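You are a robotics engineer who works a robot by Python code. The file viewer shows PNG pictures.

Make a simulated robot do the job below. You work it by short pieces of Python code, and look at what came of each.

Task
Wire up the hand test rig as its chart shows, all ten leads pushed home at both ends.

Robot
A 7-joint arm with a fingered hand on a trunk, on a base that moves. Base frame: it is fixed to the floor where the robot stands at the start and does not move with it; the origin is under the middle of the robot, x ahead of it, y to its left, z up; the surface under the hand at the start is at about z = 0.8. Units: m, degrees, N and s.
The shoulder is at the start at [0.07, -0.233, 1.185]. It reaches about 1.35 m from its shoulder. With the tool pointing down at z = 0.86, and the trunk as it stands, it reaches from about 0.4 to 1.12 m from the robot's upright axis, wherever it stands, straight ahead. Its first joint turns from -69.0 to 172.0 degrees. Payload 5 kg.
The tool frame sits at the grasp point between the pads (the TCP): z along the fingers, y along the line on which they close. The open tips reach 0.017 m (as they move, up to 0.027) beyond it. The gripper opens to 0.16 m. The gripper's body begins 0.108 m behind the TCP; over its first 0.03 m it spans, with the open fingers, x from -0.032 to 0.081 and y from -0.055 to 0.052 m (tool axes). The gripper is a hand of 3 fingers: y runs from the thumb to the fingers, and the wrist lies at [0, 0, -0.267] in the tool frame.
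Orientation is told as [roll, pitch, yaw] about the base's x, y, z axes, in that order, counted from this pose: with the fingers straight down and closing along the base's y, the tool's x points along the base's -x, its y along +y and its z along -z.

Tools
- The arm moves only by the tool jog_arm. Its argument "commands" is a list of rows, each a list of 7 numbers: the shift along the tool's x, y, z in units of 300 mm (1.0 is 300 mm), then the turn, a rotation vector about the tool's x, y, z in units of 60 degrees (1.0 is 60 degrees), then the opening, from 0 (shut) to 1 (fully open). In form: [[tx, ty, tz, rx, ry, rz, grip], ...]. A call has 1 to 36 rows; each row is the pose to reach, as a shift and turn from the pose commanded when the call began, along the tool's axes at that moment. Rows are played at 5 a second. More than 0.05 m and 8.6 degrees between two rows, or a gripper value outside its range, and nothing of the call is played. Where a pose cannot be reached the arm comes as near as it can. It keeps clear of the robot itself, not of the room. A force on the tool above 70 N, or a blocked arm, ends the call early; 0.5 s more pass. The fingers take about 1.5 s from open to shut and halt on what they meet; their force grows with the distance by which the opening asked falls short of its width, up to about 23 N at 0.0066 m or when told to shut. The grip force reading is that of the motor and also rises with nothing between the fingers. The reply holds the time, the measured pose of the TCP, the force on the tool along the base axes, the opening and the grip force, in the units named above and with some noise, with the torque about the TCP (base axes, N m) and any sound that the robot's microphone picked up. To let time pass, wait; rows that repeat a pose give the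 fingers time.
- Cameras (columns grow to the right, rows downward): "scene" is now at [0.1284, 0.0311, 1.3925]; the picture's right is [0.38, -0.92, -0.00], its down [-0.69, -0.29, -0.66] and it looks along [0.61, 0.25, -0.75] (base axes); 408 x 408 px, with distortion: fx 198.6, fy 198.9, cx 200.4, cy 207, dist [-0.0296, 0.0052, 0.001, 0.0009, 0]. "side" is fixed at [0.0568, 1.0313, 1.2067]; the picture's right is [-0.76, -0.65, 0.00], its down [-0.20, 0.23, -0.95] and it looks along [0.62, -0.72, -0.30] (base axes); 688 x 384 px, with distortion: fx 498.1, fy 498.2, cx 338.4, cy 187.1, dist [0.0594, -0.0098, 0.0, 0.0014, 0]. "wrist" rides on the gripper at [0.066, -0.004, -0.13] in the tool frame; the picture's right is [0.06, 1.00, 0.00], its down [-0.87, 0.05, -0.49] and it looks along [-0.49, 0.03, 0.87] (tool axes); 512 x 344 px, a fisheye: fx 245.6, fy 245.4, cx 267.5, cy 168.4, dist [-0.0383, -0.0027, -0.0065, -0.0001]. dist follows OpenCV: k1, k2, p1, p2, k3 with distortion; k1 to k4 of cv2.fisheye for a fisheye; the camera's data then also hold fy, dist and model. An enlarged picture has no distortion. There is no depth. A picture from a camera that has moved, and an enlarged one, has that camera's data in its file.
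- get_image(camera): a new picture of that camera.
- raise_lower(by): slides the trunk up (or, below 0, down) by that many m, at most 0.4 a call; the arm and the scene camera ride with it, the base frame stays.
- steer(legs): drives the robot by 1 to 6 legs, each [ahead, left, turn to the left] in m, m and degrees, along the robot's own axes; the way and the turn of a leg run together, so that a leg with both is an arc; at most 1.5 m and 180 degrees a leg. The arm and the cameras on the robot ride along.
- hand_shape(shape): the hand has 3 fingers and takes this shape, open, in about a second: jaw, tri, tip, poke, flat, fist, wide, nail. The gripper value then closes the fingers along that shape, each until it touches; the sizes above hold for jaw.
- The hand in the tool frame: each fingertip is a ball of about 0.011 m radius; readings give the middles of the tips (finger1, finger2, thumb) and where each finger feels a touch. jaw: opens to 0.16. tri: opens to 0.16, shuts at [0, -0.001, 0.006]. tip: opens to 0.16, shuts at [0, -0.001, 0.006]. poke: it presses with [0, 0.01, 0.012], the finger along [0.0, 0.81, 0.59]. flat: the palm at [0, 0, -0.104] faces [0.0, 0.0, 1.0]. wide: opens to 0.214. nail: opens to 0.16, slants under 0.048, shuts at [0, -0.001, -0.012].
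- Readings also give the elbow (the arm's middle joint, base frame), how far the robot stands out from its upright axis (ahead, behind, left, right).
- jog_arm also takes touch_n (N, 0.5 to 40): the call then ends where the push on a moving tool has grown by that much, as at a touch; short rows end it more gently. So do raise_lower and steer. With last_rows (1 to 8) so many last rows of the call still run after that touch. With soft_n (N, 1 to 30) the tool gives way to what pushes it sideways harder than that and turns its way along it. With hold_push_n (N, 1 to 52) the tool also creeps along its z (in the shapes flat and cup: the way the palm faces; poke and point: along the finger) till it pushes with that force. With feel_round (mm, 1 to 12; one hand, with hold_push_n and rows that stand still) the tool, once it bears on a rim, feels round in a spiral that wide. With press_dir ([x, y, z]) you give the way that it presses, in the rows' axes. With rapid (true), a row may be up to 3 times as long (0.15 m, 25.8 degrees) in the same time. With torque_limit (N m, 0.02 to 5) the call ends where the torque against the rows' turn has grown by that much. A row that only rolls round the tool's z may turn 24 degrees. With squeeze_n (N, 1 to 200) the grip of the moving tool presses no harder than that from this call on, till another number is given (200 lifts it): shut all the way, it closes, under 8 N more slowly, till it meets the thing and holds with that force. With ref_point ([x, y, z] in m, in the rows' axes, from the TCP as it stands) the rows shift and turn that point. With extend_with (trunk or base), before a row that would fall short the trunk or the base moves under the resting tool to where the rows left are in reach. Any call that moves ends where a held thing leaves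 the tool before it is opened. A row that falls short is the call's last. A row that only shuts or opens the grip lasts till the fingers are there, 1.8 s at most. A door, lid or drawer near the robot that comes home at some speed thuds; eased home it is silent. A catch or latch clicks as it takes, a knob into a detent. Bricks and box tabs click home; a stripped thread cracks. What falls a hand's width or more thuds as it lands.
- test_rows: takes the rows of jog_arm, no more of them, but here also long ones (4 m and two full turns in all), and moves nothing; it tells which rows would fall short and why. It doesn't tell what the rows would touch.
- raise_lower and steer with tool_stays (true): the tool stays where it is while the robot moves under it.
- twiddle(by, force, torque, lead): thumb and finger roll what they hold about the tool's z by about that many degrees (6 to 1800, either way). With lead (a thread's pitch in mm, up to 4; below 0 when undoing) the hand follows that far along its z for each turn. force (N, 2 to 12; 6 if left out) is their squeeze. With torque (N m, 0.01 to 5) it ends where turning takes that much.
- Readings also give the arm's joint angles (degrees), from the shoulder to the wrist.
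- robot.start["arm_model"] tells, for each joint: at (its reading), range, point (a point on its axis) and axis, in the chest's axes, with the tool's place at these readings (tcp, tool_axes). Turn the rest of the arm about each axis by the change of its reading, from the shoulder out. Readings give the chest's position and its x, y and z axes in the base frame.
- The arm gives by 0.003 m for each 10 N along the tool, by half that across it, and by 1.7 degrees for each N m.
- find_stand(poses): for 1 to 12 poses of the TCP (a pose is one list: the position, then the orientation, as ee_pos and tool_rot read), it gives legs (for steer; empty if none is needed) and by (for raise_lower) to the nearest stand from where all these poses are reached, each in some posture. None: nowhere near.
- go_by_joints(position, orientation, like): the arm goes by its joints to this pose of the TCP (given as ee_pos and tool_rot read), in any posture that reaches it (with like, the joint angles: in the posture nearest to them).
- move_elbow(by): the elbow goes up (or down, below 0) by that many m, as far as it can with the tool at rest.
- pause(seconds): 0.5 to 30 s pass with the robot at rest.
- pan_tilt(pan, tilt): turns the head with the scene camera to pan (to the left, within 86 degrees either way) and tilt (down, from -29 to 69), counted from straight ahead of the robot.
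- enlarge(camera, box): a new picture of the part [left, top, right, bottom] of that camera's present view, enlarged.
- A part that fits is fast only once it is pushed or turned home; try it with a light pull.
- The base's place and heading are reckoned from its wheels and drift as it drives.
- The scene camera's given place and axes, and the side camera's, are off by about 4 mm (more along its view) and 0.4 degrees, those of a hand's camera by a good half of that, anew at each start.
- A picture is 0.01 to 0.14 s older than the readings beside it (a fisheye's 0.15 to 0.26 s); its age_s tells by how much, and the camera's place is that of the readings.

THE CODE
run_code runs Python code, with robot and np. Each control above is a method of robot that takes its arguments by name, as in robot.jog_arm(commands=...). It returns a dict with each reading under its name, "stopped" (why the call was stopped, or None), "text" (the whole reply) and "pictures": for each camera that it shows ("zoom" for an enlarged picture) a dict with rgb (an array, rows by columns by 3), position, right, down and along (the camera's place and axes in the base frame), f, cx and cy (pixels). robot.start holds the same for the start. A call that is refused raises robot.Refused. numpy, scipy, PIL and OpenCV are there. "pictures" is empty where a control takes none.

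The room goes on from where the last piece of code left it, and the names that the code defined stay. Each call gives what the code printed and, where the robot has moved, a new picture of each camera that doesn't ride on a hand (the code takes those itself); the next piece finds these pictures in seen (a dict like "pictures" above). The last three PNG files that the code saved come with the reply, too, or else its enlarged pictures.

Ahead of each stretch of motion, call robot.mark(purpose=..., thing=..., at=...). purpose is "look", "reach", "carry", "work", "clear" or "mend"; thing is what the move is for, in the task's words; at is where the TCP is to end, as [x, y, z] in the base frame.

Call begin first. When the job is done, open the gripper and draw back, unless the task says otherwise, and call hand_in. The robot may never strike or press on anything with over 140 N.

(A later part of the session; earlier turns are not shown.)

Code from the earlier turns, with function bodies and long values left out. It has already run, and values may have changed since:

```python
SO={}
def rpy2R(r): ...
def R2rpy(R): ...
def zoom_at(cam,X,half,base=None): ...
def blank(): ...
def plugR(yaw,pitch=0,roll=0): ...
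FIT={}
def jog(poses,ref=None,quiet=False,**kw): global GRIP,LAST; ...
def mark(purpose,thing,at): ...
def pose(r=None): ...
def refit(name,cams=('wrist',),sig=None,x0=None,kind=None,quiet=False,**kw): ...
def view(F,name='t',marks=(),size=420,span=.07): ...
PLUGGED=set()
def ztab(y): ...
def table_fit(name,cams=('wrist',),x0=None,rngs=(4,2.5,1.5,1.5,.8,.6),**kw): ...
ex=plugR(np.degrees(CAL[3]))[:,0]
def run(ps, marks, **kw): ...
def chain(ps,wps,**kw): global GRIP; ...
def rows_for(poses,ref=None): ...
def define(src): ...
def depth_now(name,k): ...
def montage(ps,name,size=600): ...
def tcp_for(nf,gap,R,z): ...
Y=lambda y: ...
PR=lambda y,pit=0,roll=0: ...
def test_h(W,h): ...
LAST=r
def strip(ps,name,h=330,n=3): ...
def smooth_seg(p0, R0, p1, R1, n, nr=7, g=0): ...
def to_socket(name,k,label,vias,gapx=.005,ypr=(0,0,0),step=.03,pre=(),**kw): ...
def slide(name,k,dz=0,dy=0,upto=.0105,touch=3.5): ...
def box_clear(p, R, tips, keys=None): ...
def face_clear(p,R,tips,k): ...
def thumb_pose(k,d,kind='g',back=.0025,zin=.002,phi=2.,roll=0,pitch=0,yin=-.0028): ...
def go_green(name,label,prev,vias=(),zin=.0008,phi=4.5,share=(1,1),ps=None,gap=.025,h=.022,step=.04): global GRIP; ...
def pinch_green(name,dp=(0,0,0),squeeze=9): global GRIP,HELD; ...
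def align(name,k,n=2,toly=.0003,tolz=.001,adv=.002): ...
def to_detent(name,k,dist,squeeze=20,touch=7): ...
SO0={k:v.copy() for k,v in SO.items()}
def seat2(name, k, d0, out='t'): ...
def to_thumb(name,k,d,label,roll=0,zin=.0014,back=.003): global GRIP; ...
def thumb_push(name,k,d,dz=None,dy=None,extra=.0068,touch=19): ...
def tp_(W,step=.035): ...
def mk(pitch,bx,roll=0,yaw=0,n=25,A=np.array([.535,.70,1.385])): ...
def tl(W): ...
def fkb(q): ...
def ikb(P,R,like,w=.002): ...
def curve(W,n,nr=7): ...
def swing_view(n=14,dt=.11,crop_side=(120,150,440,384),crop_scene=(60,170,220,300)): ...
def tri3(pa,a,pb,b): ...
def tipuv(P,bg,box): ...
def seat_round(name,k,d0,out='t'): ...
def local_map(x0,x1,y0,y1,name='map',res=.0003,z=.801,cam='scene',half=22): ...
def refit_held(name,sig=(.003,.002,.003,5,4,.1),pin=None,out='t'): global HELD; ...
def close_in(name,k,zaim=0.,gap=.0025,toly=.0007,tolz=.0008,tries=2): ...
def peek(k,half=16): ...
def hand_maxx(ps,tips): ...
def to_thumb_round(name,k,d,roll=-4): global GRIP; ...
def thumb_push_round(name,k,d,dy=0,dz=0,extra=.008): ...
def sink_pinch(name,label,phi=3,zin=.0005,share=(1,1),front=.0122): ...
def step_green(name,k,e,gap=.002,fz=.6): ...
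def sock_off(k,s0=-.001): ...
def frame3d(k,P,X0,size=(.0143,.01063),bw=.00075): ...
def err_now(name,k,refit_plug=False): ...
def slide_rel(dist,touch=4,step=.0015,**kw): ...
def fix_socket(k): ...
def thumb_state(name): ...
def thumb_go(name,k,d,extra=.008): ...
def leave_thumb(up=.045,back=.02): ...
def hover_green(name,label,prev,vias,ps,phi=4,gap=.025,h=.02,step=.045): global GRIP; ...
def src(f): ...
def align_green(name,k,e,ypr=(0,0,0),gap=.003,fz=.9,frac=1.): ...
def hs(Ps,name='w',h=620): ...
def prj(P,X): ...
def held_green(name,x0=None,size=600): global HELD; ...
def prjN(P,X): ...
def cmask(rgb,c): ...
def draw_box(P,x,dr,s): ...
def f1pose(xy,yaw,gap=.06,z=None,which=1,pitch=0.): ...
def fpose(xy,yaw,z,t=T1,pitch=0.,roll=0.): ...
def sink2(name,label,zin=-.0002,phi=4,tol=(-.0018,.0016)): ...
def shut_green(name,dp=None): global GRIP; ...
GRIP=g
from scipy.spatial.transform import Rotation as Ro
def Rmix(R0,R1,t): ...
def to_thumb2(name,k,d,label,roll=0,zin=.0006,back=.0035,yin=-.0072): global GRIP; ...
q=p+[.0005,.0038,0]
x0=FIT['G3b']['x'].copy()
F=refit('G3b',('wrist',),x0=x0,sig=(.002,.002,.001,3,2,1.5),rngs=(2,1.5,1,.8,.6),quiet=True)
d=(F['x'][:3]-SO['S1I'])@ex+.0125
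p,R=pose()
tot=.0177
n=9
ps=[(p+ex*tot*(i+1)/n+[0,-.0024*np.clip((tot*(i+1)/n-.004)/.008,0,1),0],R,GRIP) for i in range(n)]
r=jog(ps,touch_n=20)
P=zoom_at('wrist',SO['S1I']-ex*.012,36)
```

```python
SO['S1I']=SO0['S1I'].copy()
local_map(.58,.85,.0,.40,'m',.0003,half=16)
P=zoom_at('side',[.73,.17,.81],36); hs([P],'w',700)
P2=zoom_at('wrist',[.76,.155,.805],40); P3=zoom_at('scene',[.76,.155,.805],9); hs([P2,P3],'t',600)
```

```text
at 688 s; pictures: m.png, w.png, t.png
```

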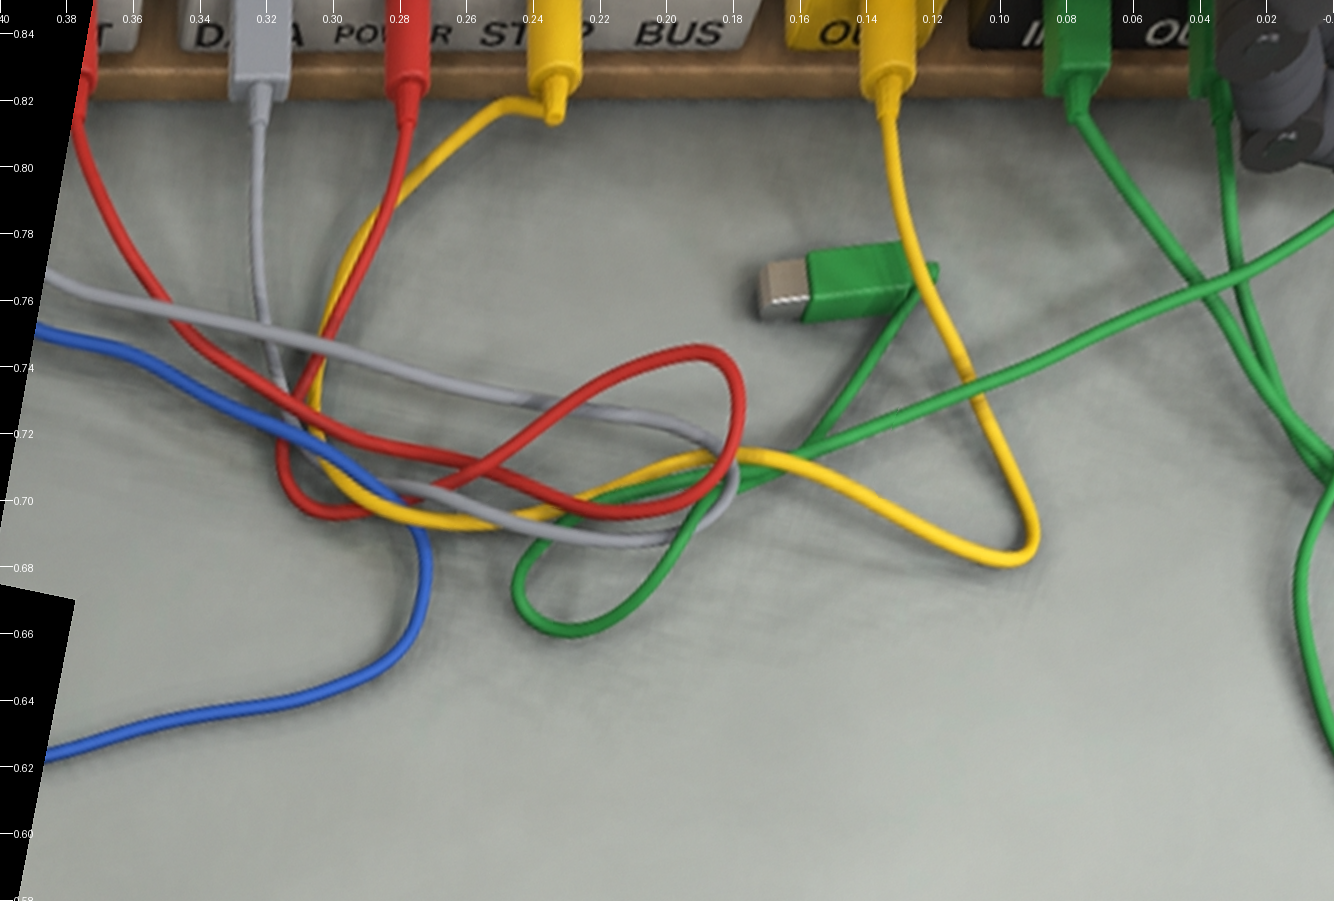

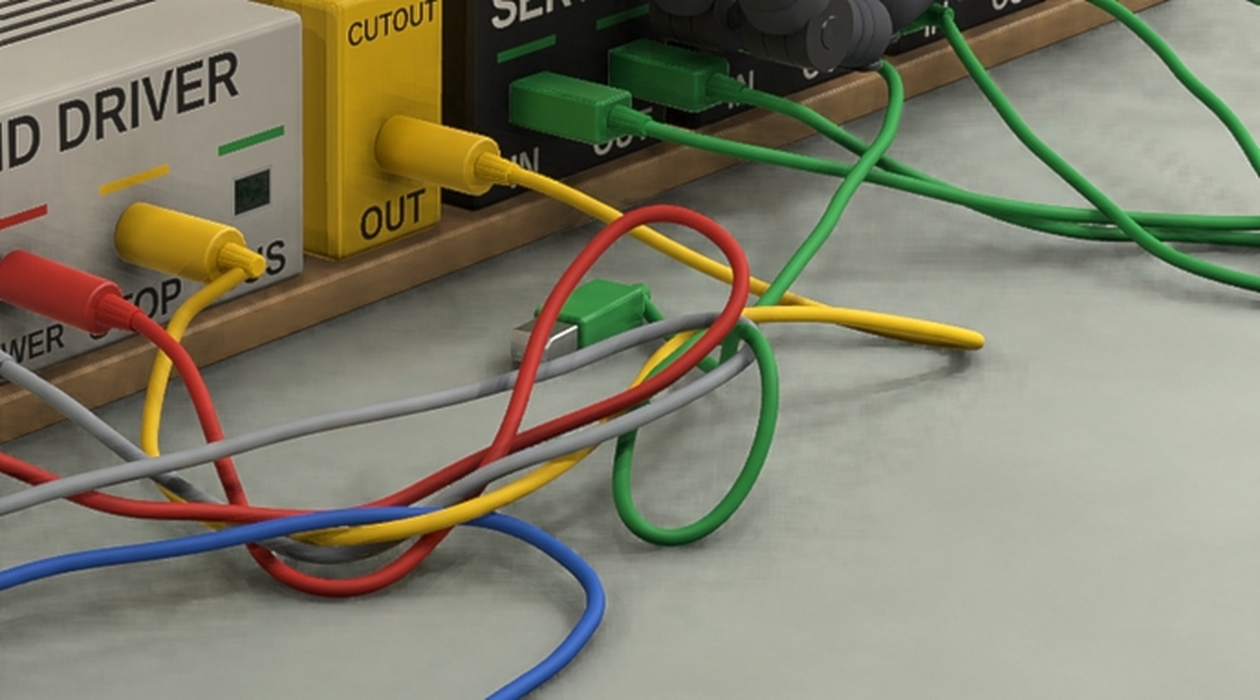

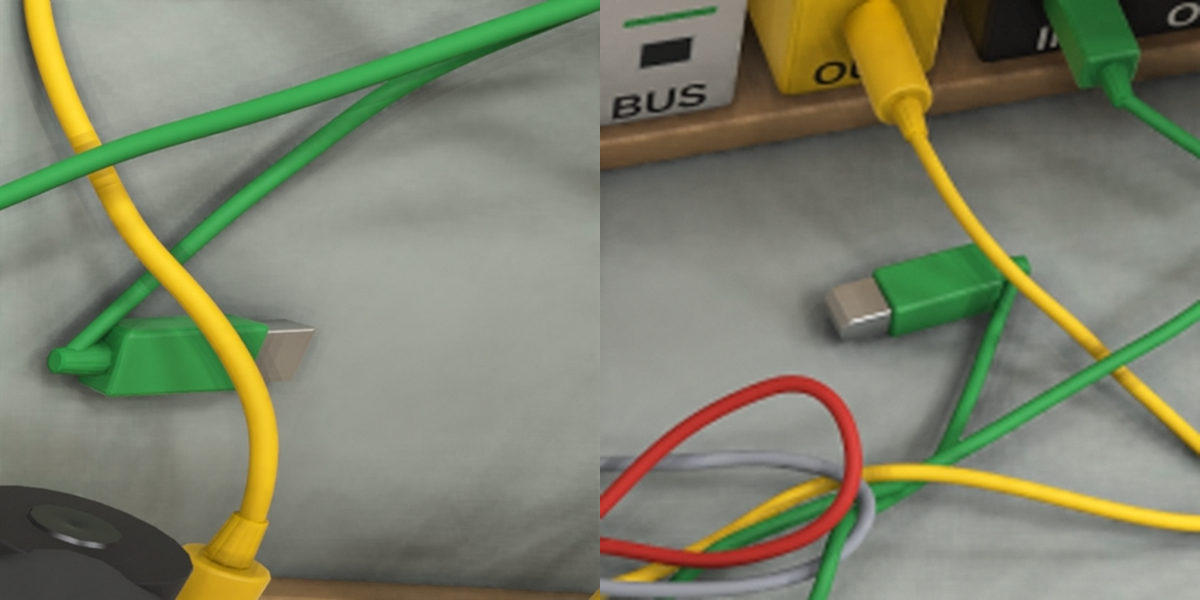

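```python
K=[.69,.2,.818]
P=zoom_at('side',K,17); hs([P],'w',760)
P3=zoom_at('scene',K,9); P2=zoom_at('wrist',K,30); hs([P3,P2],'t',800)
Pw=robot.get_image(camera='wrist')['pictures']['wrist']; hs([Pw],'m',700)
```

```text
at 688 s; pictures: w.png, t.png, m.png
```

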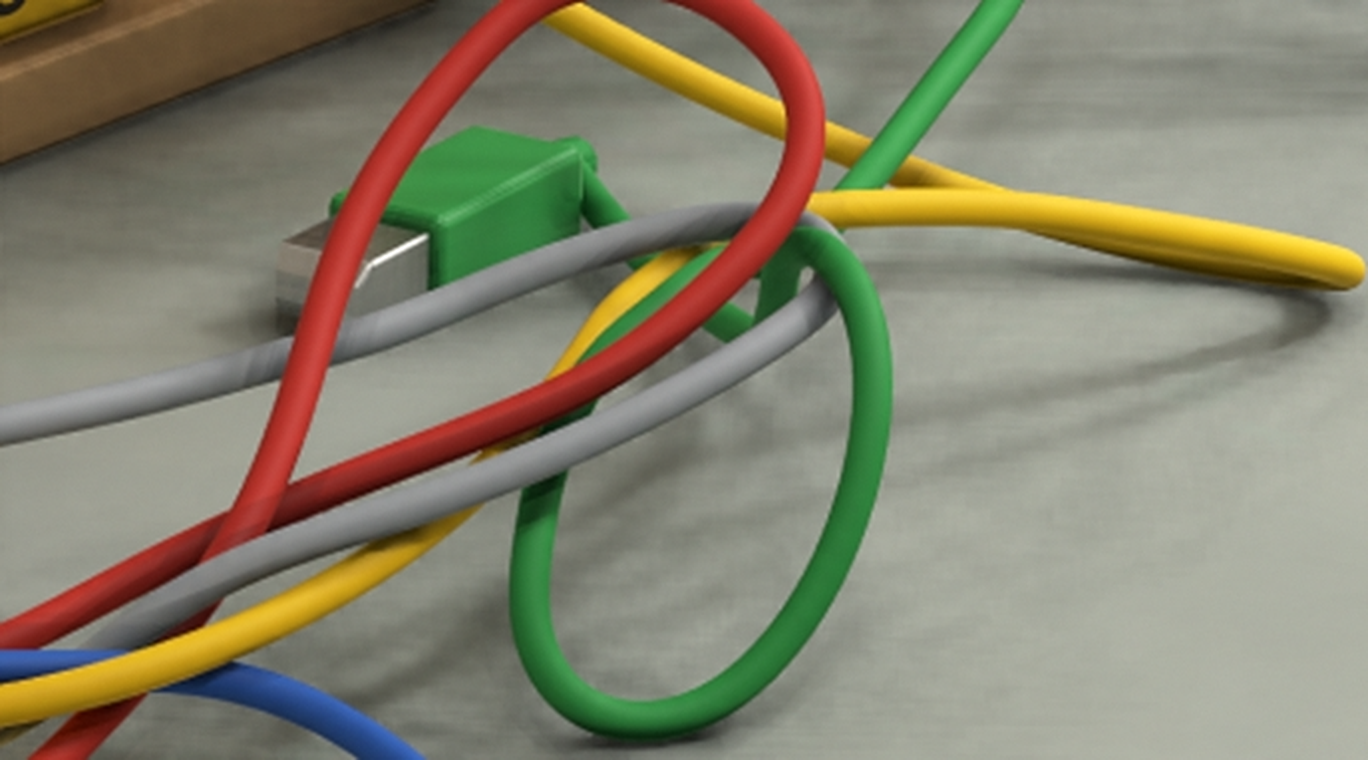

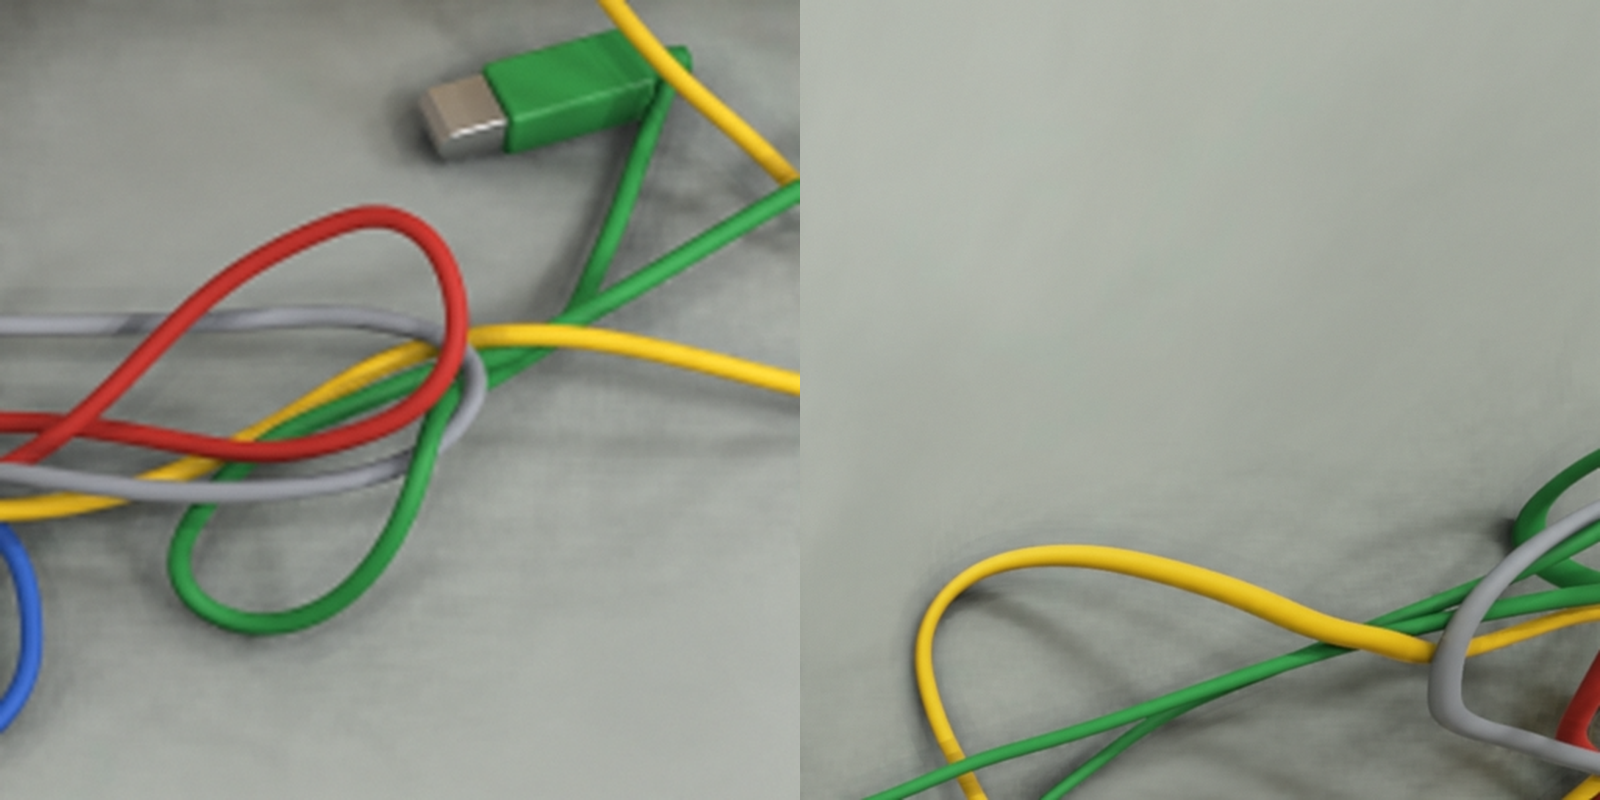

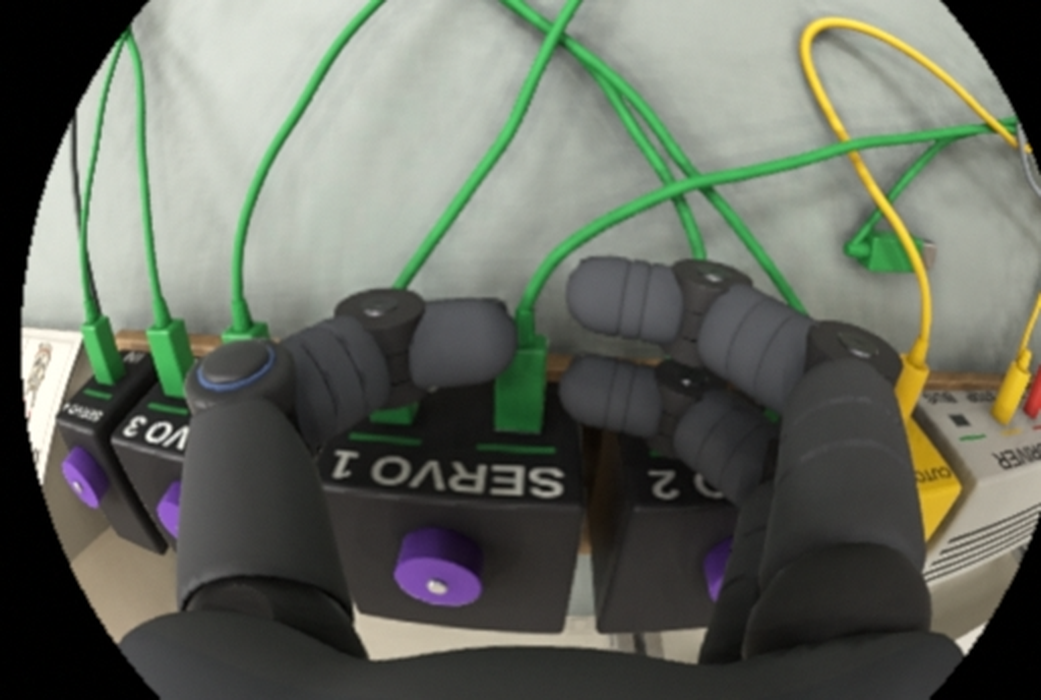

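```python
F=table_fit('G3a',cams=('scene',),x0=np.array([.762,.16,.8051,94,0,0])); xs=F['x'].copy(); view(F,'t',size=450)
F=table_fit('G3a',cams=('wrist',),x0=xs); view(F,'w',size=450); xw=F['x'].copy()
TT=np.array([0,-.092,.005])
def tpose(xy,h,yaw=90,roll=3,t=None):
    t=TT if t is None else t
    R=plugR(yaw,0,roll)@rpy2R([0,0,0]); return np.r_[xy,ztab(xy[1])+h]-R@t,R
q,Rq=tpose([.765,.152],.0231); print(q,R2rpy(Rq),q+Rq@np.array([.015,.091,.006]),q+Rq@TT)
```

```text
G3a x [0.7617 0.1579 0.8047] ypr [95.7 -0.   0. ] sd [0.24 0.19 0.2  0.78 0.1  0.2 ] n [(0, 0, 103)] rms 0.81 dims [29.4 14.8 12.1] pl 12.5
G3a x [0.7615 0.1612 0.8048] ypr [96.4  0.   0. ] sd [0.06 0.19 0.18 0.17 0.1  0.18] n [(0, 0, 83)] rms 0.20 dims [29.4 14.8 12.1] pl 12.5
[0.6734 0.152  0.8315] [ 3.  0. 90.] [0.5822 0.137  0.8303] [0.765  0.152  0.8217]
at 688 s; pictures: t.png, w.png
```

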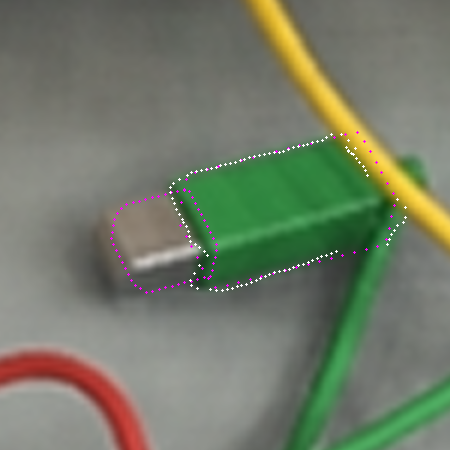

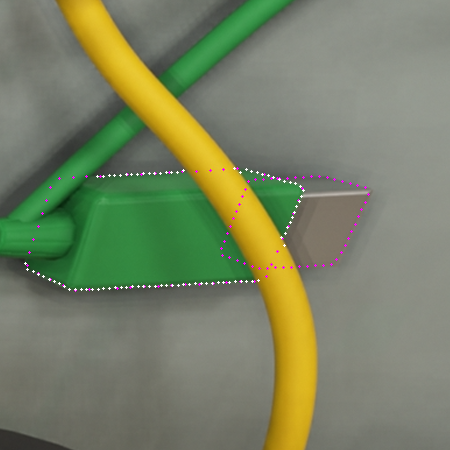

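```python
FIT['G3a']['x']=xw
qh,Rh=tpose([.7645,.166],.031)
ps,p1,R1=leave_thumb(); n0=len(ps)
ps=chain(ps,[(p1,R1,GRIP),(np.array([.715,.06,.925]),Y(30),.45),(np.array([.675,.14,.92]),Y(75),.95),(qh+[0,0,.055],Rh,1.),(qh+[0,0,.015],Rh,1.),(qh,Rh,1.)],step=.035,blend=.025,astep=8.3); ps+=[ps[-1]]
print(len(ps),robot.test_rows(commands=rows_for(ps))['text'].split('fingertips')[0])
for q,Rq,g_ in ps:
    th=q+Rq@np.array([0,-(g_*.08+.011),0]); bl=q+Rq@np.array([0,-max(.058+g_*.04,g_*.08+.011),-.054]); print(np.round(th,3),np.round(bl,3))
blank()
```

```text
20 every row is in reach

[ 0.788 -0.013  0.841] [ 0.789 -0.057  0.895]
[ 0.784 -0.014  0.844] [ 0.785 -0.058  0.898]
[ 0.78  -0.014  0.855] [ 0.781 -0.058  0.909]
[ 0.778 -0.014  0.863] [ 0.778 -0.058  0.917]
[ 0.77  -0.012  0.884] [ 0.771 -0.055  0.938]
[ 0.759 -0.006  0.896] [ 0.765 -0.045  0.951]
[0.75  0.002 0.907] [ 0.76  -0.032  0.961]
[0.743 0.011 0.917] [ 0.756 -0.018  0.971]
[0.74  0.022 0.924] [ 0.755 -0.002  0.978]
[0.742 0.035 0.924] [0.758 0.016 0.978]
[0.746 0.05  0.923] [0.761 0.035 0.977]
[0.75  0.067 0.922] [0.764 0.057 0.976]
[0.754 0.086 0.921] [0.767 0.08  0.975]
[0.758 0.108 0.92 ] [0.768 0.104 0.974]
[0.761 0.132 0.911] [0.77  0.13  0.965]
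[0.763 0.156 0.895] [0.773 0.156 0.948]
[0.764 0.166 0.868] [0.774 0.166 0.921]
[0.764 0.166 0.843] [0.774 0.166 0.896]
[0.764 0.166 0.835] [0.774 0.166 0.888]
[0.764 0.166 0.835] [0.774 0.166 0.888]
at 688 s; pictures: scene, side, z.png
```

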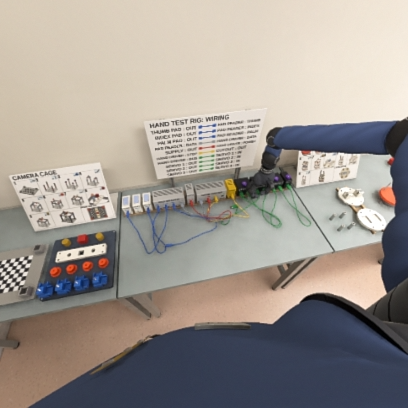

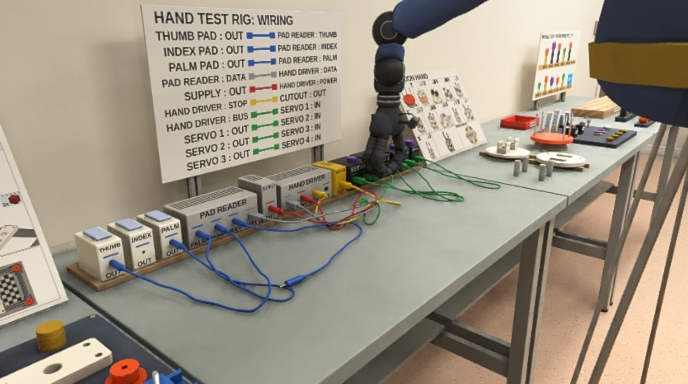

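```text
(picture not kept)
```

```python
r=run(ps,{0:('clear','green lead 4, first plug',p1),n0+1:('reach','green lead 4, second plug',qh)}); GRIP=1.
TT=np.array(LAST['fingertips'][2]); p,R=pose(); print(p+R@TT)
P=zoom_at('side',[.76,.16,.82],24); P2=zoom_at('wrist',[.76,.15,.81],50); hs([P,P2],'w',560)
F=table_fit('G3a',cams=('wrist',),x0=xw); view(F,'t',size=450)
```

```text
at [0.673, 0.1671, 0.8385] [2.8, 0.0, 90.1] [-0.3, -0.2, 0.9] [84.1, 47.2, -117.2, 101.9, -61.5, -8.3, -36.7] [[0.0153, 0.0897, 0.006], [-0.0154, 0.0901, 0.0061], [-0.0001, -0.0921, 0.0042]]
[0.7655 0.1665 0.8299]
G3a x [0.7657 0.1594 0.8045] ypr [96.1 -0.  -0.2] sd [0.1  0.07 0.17 0.2  0.1  0.2 ] n [(0, 0, 85)] rms 0.65 dims [29.4 14.8 12.1] pl 12.5
at 692 s; pictures: scene, side, w.png, t.png
```

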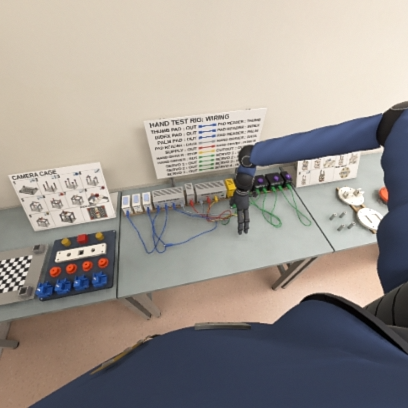

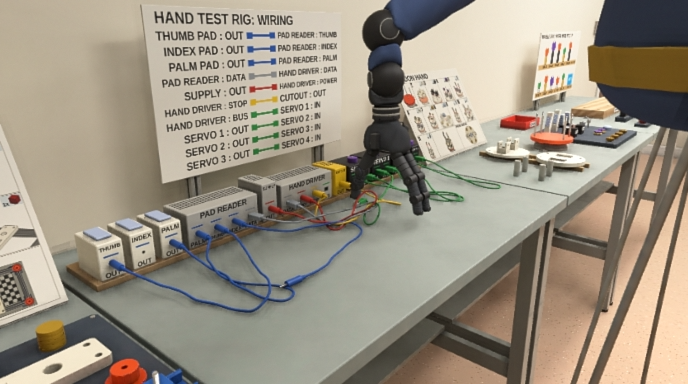

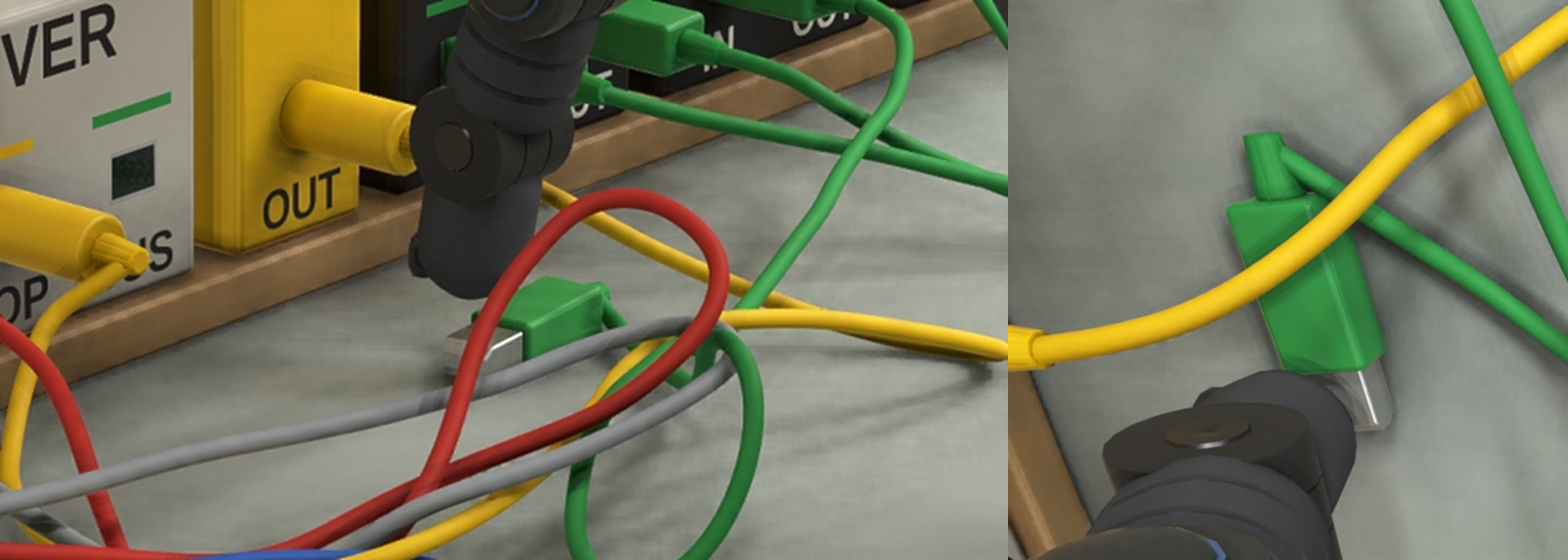

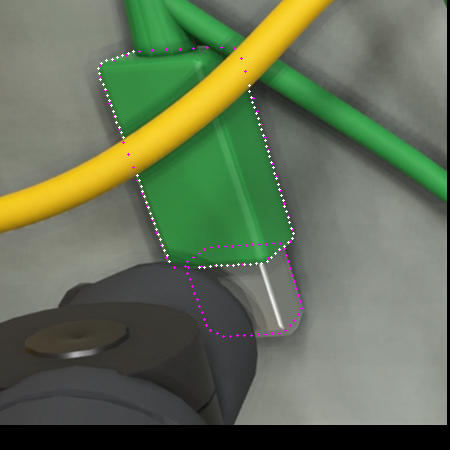

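```python
x=F['x']; c=x[:3]-plugR(*x[3:])[:,0]*.0085
q1,Rq=tpose(c[:2]+[0,.004],.0275); q2,_=tpose(c[:2],.0245); q3,_=tpose(c[:2],.0215)
mark('reach','green lead 4, second plug',q3)
r=jog([(q1,Rq,1),(q2,Rq,1),((q2+q3)/2,Rq,1),(q3,Rq,1),(q3-[0,0,.001],Rq,1)],touch_n=2.5)
p,R=pose(); print(p+R@TT,c)
P=zoom_at('side',[.76,.16,.82],24); P2=zoom_at('wrist',[.76,.15,.81],50); hs([P,P2],'w',560)
```

```text
ee_pos: [0.6734, 0.1517, 0.8318] | tool_rot: [2.5, -0.1, 89.8] | ft_force: [0.3, 0.3, 1.8] | torque: [-0.03, -0.16, 0.01] | finger_gap: 0.1599 | grasp_force: 0.0 | fingertips: [[0.0153, 0.0897, 0.006], [-0.015, 0.0915, 0.0057], [0.0, -0.0937, 0.0058]] | touch: [-, -, [0.0003, -0.0933, 0.0163]] | joint angles: [83.5, 48.3, -117.3, 101.2, -60.6, -8.5, -38.3] | joints allow a turn about the tool's z of: [220.0, -140.0] | stopped in row 5: the force on the tool changed by as much as was asked; the commanded pose now lies on the row's line, as far along as the tool got
[0.7656 0.1513 0.8229] [0.7666 0.151  0.8045]
at 694 s; pictures: scene, side, w.png
```

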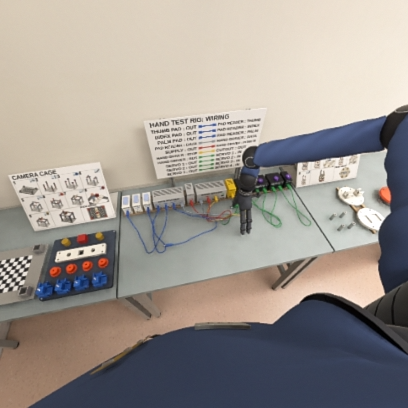

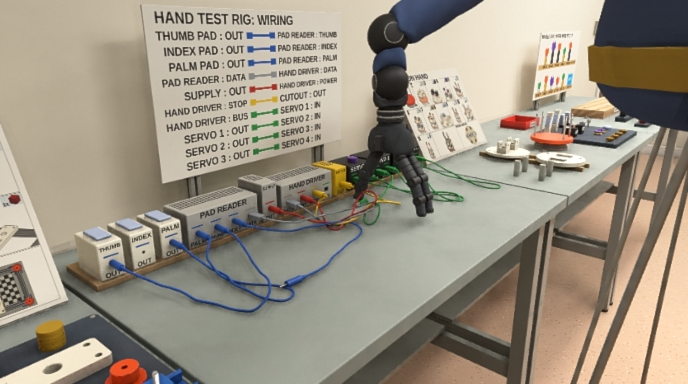

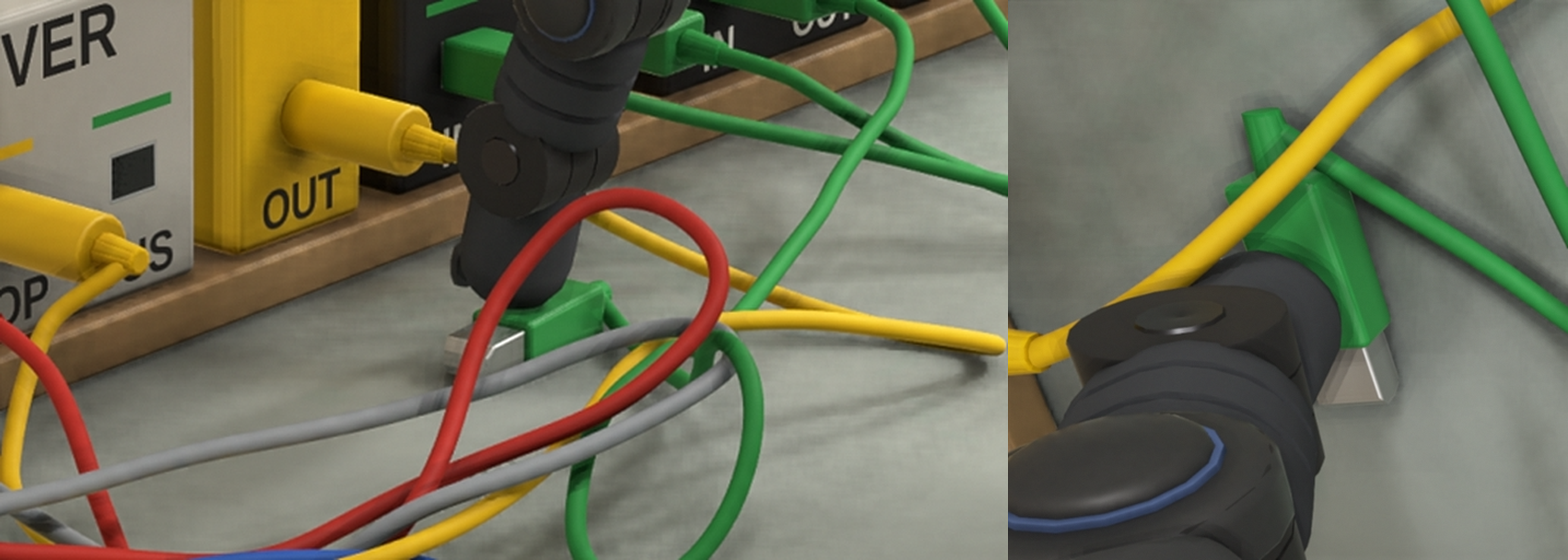

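```python
TT=np.array(LAST['fingertips'][2]); p,R=pose(); t0=p+R@TT; yaw0=R2rpy(R)[2]
def about_thumb(t,dyaw,R): 
    Rq=plugR(dyaw)@R; return t-Rq@TT,Rq,1.
ps=[(p,R,1.)]+[about_thumb(t0+np.array([-.002,.040,0])*(i+1)/8,-24*max(0,i-1)/6,R) for i in range(8)]
mark('work','green lead 4, second plug',ps[-1][0])
r=jog(ps,hold_push_n=4)
P=zoom_at('side',[.76,.18,.82],24); P2=zoom_at('wrist',[.76,.18,.81],60); hs([P,P2],'w',560)
```

```text
ee_pos: [0.68, 0.2296, 0.8302] | tool_rot: [2.4, 0.0, 65.7] | ft_force: [0.2, 0.7, 2.9] | torque: [-0.13, -0.22, 0.01] | finger_gap: 0.1595 | grasp_force: 0.0 | fingertips: [[0.0153, 0.0897, 0.006], [-0.015, 0.0915, 0.0057], [0.0007, -0.092, 0.0048]] | touch: [-, -, [0.0041, -0.0953, 0.0144]] | joint angles: [79.9, 43.3, -111.9, 101.1, -63.5, -10.5, -9.2] | joints allow a turn about the tool's z of: [190.0, -170.0]
at 696 s; pictures: scene, side, w.png
```

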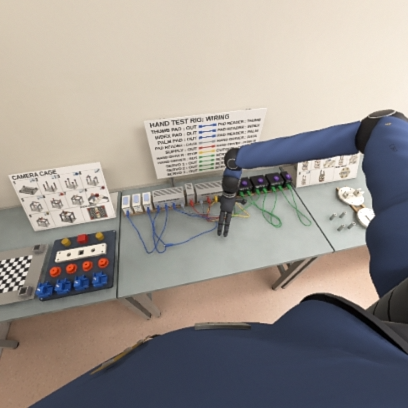

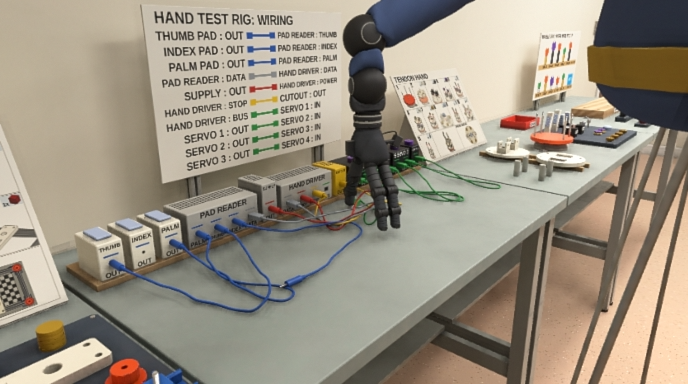

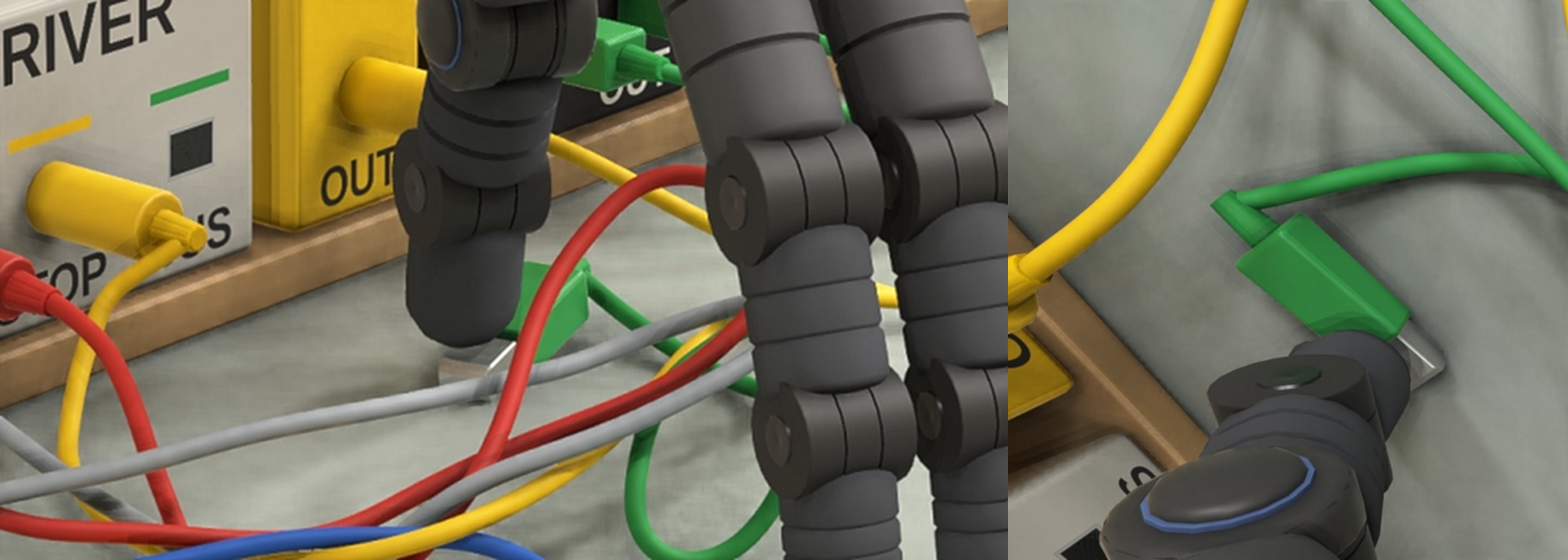

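```python
p,R=pose(); t0=p+R@TT
ps=[about_thumb(t0+[0,0,.003],0,R),about_thumb(t0+[.004,-.003,.007],4,R),about_thumb(t0+[.010,-.008,.009],9,R),about_thumb(t0+[.010,-.008,.009],9,R)]
mark('reach','green lead 4, second plug',ps[-1][0]); r=jog(ps)
F=table_fit('G3a',cams=('wrist',),x0=np.array([.765,.187,.8048,100,0,0])); view(F,'t',size=500)
P=zoom_at('side',[.76,.18,.82],24); P2=zoom_at('wrist',[.755,.17,.81],70); hs([P,P2],'w',560)
```

```text
ee_pos: [0.6853, 0.2089, 0.839] | tool_rot: [3.1, -0.1, 74.8] | ft_force: [-0.3, -0.3, 0.8] | torque: [0.0, 0.01, 0.0] | finger_gap: 0.1597 | grasp_force: 0.0 | fingertips: [[0.0153, 0.0897, 0.006], [-0.015, 0.0915, 0.0057], [0.0007, -0.092, 0.0048]] | joint angles: [81.3, 44.6, -112.7, 100.8, -63.7, -8.8, -19.7] | joints allow a turn about the tool's z of: [200.0, -160.0]
G3a x [0.762  0.1832 0.8043] ypr [108.    0.   -0.2] sd [0.13 0.15 0.18 0.23 0.1  0.2 ] n [(0, 0, 68)] rms 0.58 dims [29.4 14.8 12.1] pl 12.5
at 698 s; pictures: scene, side, t.png, w.png
```

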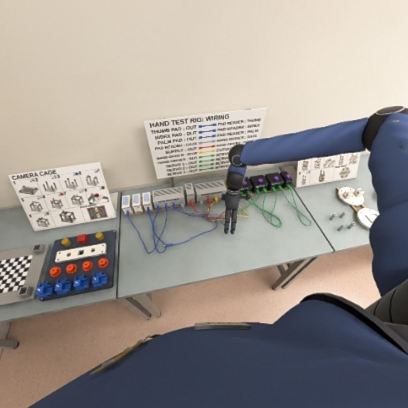

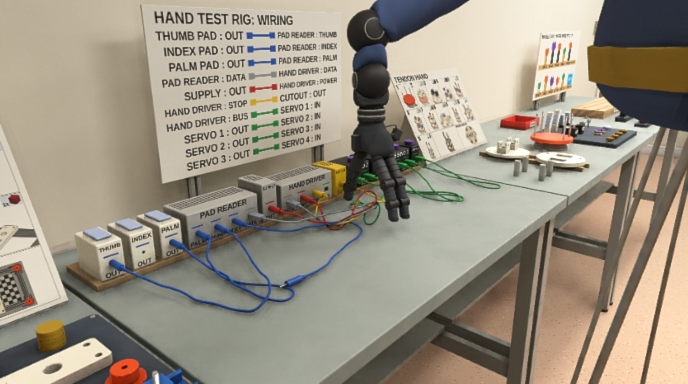

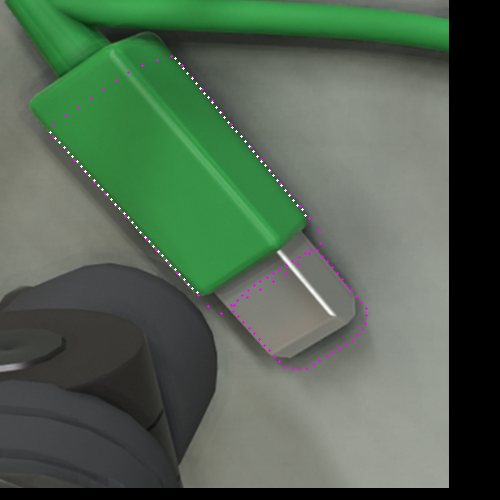

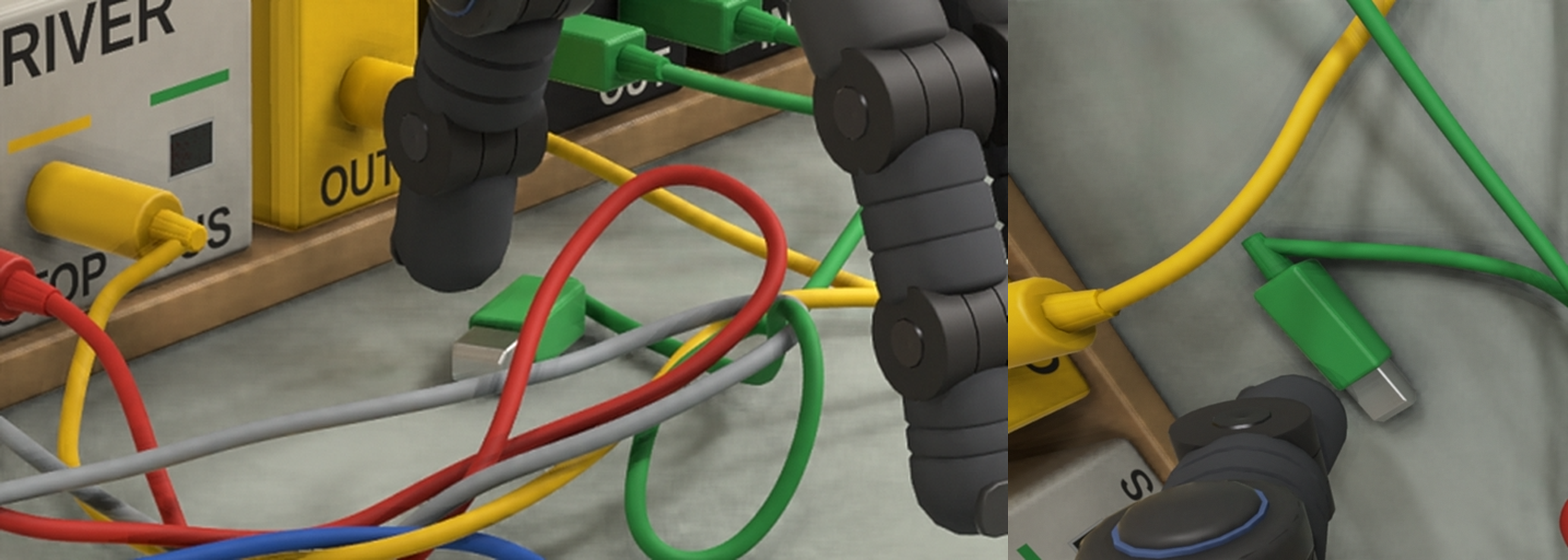

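```python
def fit_table(name,x0,cams=('wrist',),shifts=(0,.003,-.003),yaws=(0,)):
    best=None
    for dy_ in yaws:
      for dx in shifts:
        x1=np.array(x0,float); x1[3]+=dy_; x1[:3]+=plugR(*x1[3:])[:,0]*dx
        F=refit(name,cams,x0=x1,sig=(.004,.004,.001,10,.3,.3),rngs=(3,2,1.5,1,.8,.6),quiet=True); sc=sum(n[2] for n in F['n'])/(.3+F['rms'])
        if best is None or sc>best[0]: best=(sc,F)
    F=best[1]; FIT[name]=F; print(name,F['x'],round(F['rms'],2),F['n']); return F
F=fit_table('G3a',[.763,.18,.8048,108,0,0]); x=F['x']
c=x[:3]-plugR(*x[3:])[:,0]*.0175; yaw=R2rpy(pose()[1])[2]
q1,Rq=tpose(c[:2],.0285,yaw=yaw); q2,_=tpose(c[:2],.0245,yaw=yaw); q3,_=tpose(c[:2],.0210,yaw=yaw)
mark('reach','green lead 4, second plug',q3)
r=jog([((pose()[0]+q1)/2,Rq,1),(q1,Rq,1)],quiet=True)
r=jog([(q2,Rq,1),((q2+q3)/2,Rq,1),(q3,Rq,1),(q3-[0,0,.001],Rq,1)],touch_n=2.5)
p,R=pose(); print(p+R@TT,c)
if r['stopped'] and np.linalg.norm((p+R@TT-c)[:2])<.003:
    dv=np.array([-.001,.029,0]); mark('work','green lead 4, second plug',p+dv)
    r=jog([(p,R,1.)]*2+[(p+dv*(i+1)/4,R,1.) for i in range(4)],hold_push_n=6)
P=zoom_at('side',[.76,.19,.82],24); P2=zoom_at('wrist',[.755,.18,.81],70); hs([P,P2],'w',560)
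```

```text
G3a [  0.7637   0.1807   0.8029 107.852   -0.1008  -0.0924] 0.18 [(0, 0, 94)]
  ee_pos: [0.6786, 0.1889, 0.8325] | tool_rot: [2.8, 0.0, 74.8] | ft_force: [0.4, -0.2, 1.7] | torque: [-0.06, -0.09, -0.02] | finger_gap: 0.1597 | grasp_force: 0.0 | fingertips: [[0.0153, 0.0897, 0.006], [-0.015, 0.0915, 0.0057], [0.0007, -0.092, 0.0048]] | touch: [-, -, [0.0, -0.0922, 0.0159]] | joint angles: [80.8, 46.3, -112.9, 100.8, -63.0, -9.3, -21.4] | joints allow a turn about the tool's z of: [200.0, -160.0]
[0.7693 0.1628 0.8212] [0.769  0.164  0.8029]
at 700 s; pictures: scene, side, w.png
```

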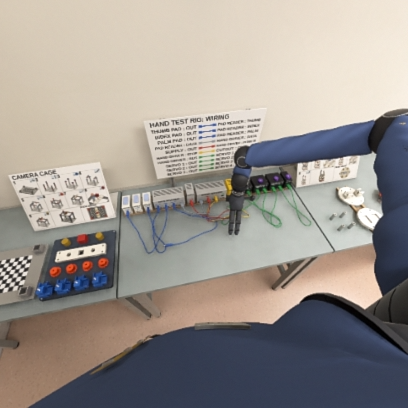

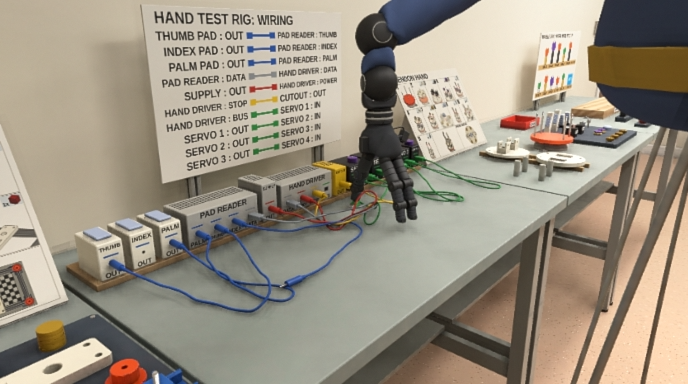

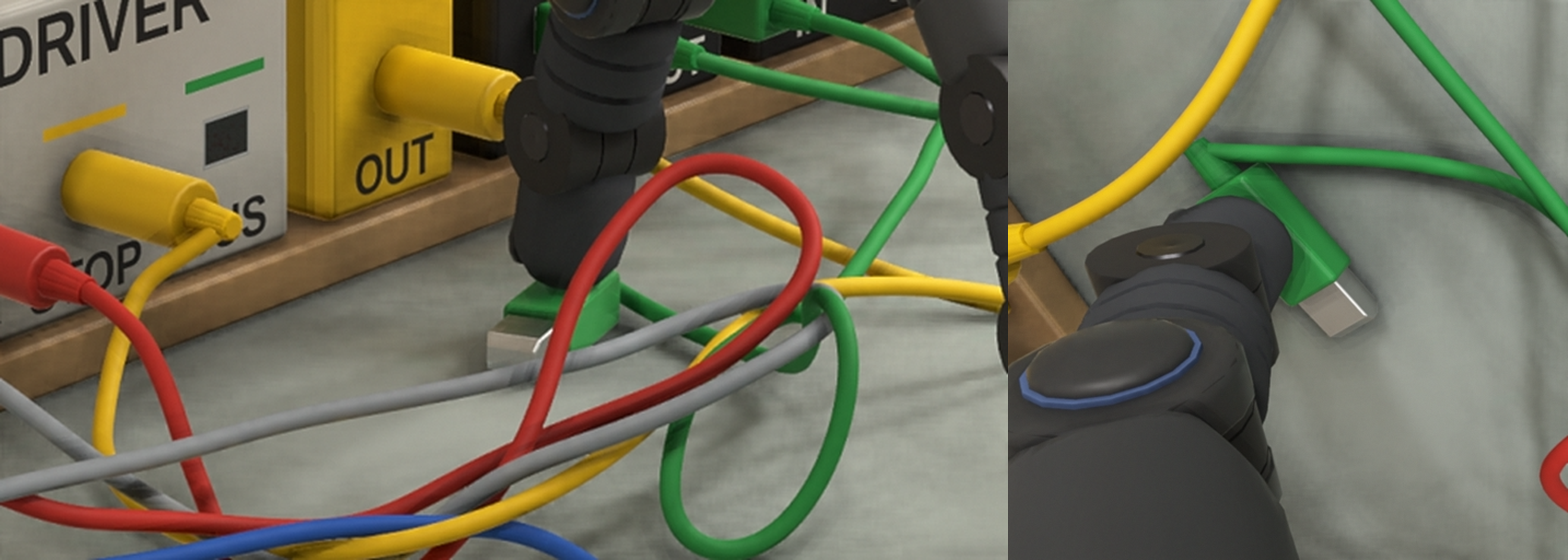

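```python
p,R=pose(); dv=np.array([.001,.030,0]); mark('work','green lead 4, second plug',p+dv)
r=jog([(p,R,1.)]*2+[(p+dv*(i+1)/4,R,1.) for i in range(4)],hold_push_n=6)
P=zoom_at('side',[.76,.19,.82],24); P2=zoom_at('wrist',[.755,.18,.81],70); hs([P,P2],'w',560)
F=fit_table('G3a',[.762,.206,.8035,112,0,0],yaws=(0,8,-8)); view(F,'t',size=450)
```

```text
ee_pos: [0.6798, 0.2186, 0.8304] | tool_rot: [2.1, 0.0, 74.8] | ft_force: [-0.2, -0.9, 4.8] | torque: [-0.16, -0.46, -0.13] | finger_gap: 0.1597 | grasp_force: 0.0 | fingertips: [[0.0153, 0.0897, 0.006], [-0.015, 0.0915, 0.0057], [0.0003, -0.0931, 0.0051]] | touch: [-, -, [0.0008, -0.0932, 0.0149]] | joint angles: [80.1, 44.0, -112.1, 101.2, -63.4, -10.7, -18.9] | joints allow a turn about the tool's z of: [200.0, -160.0]
G3a [  0.7658   0.208    0.8064 109.1126  -0.1698  -0.0097] 0.19 [(0, 0, 74)]
at 701 s; pictures: scene, side, w.png, t.png
```

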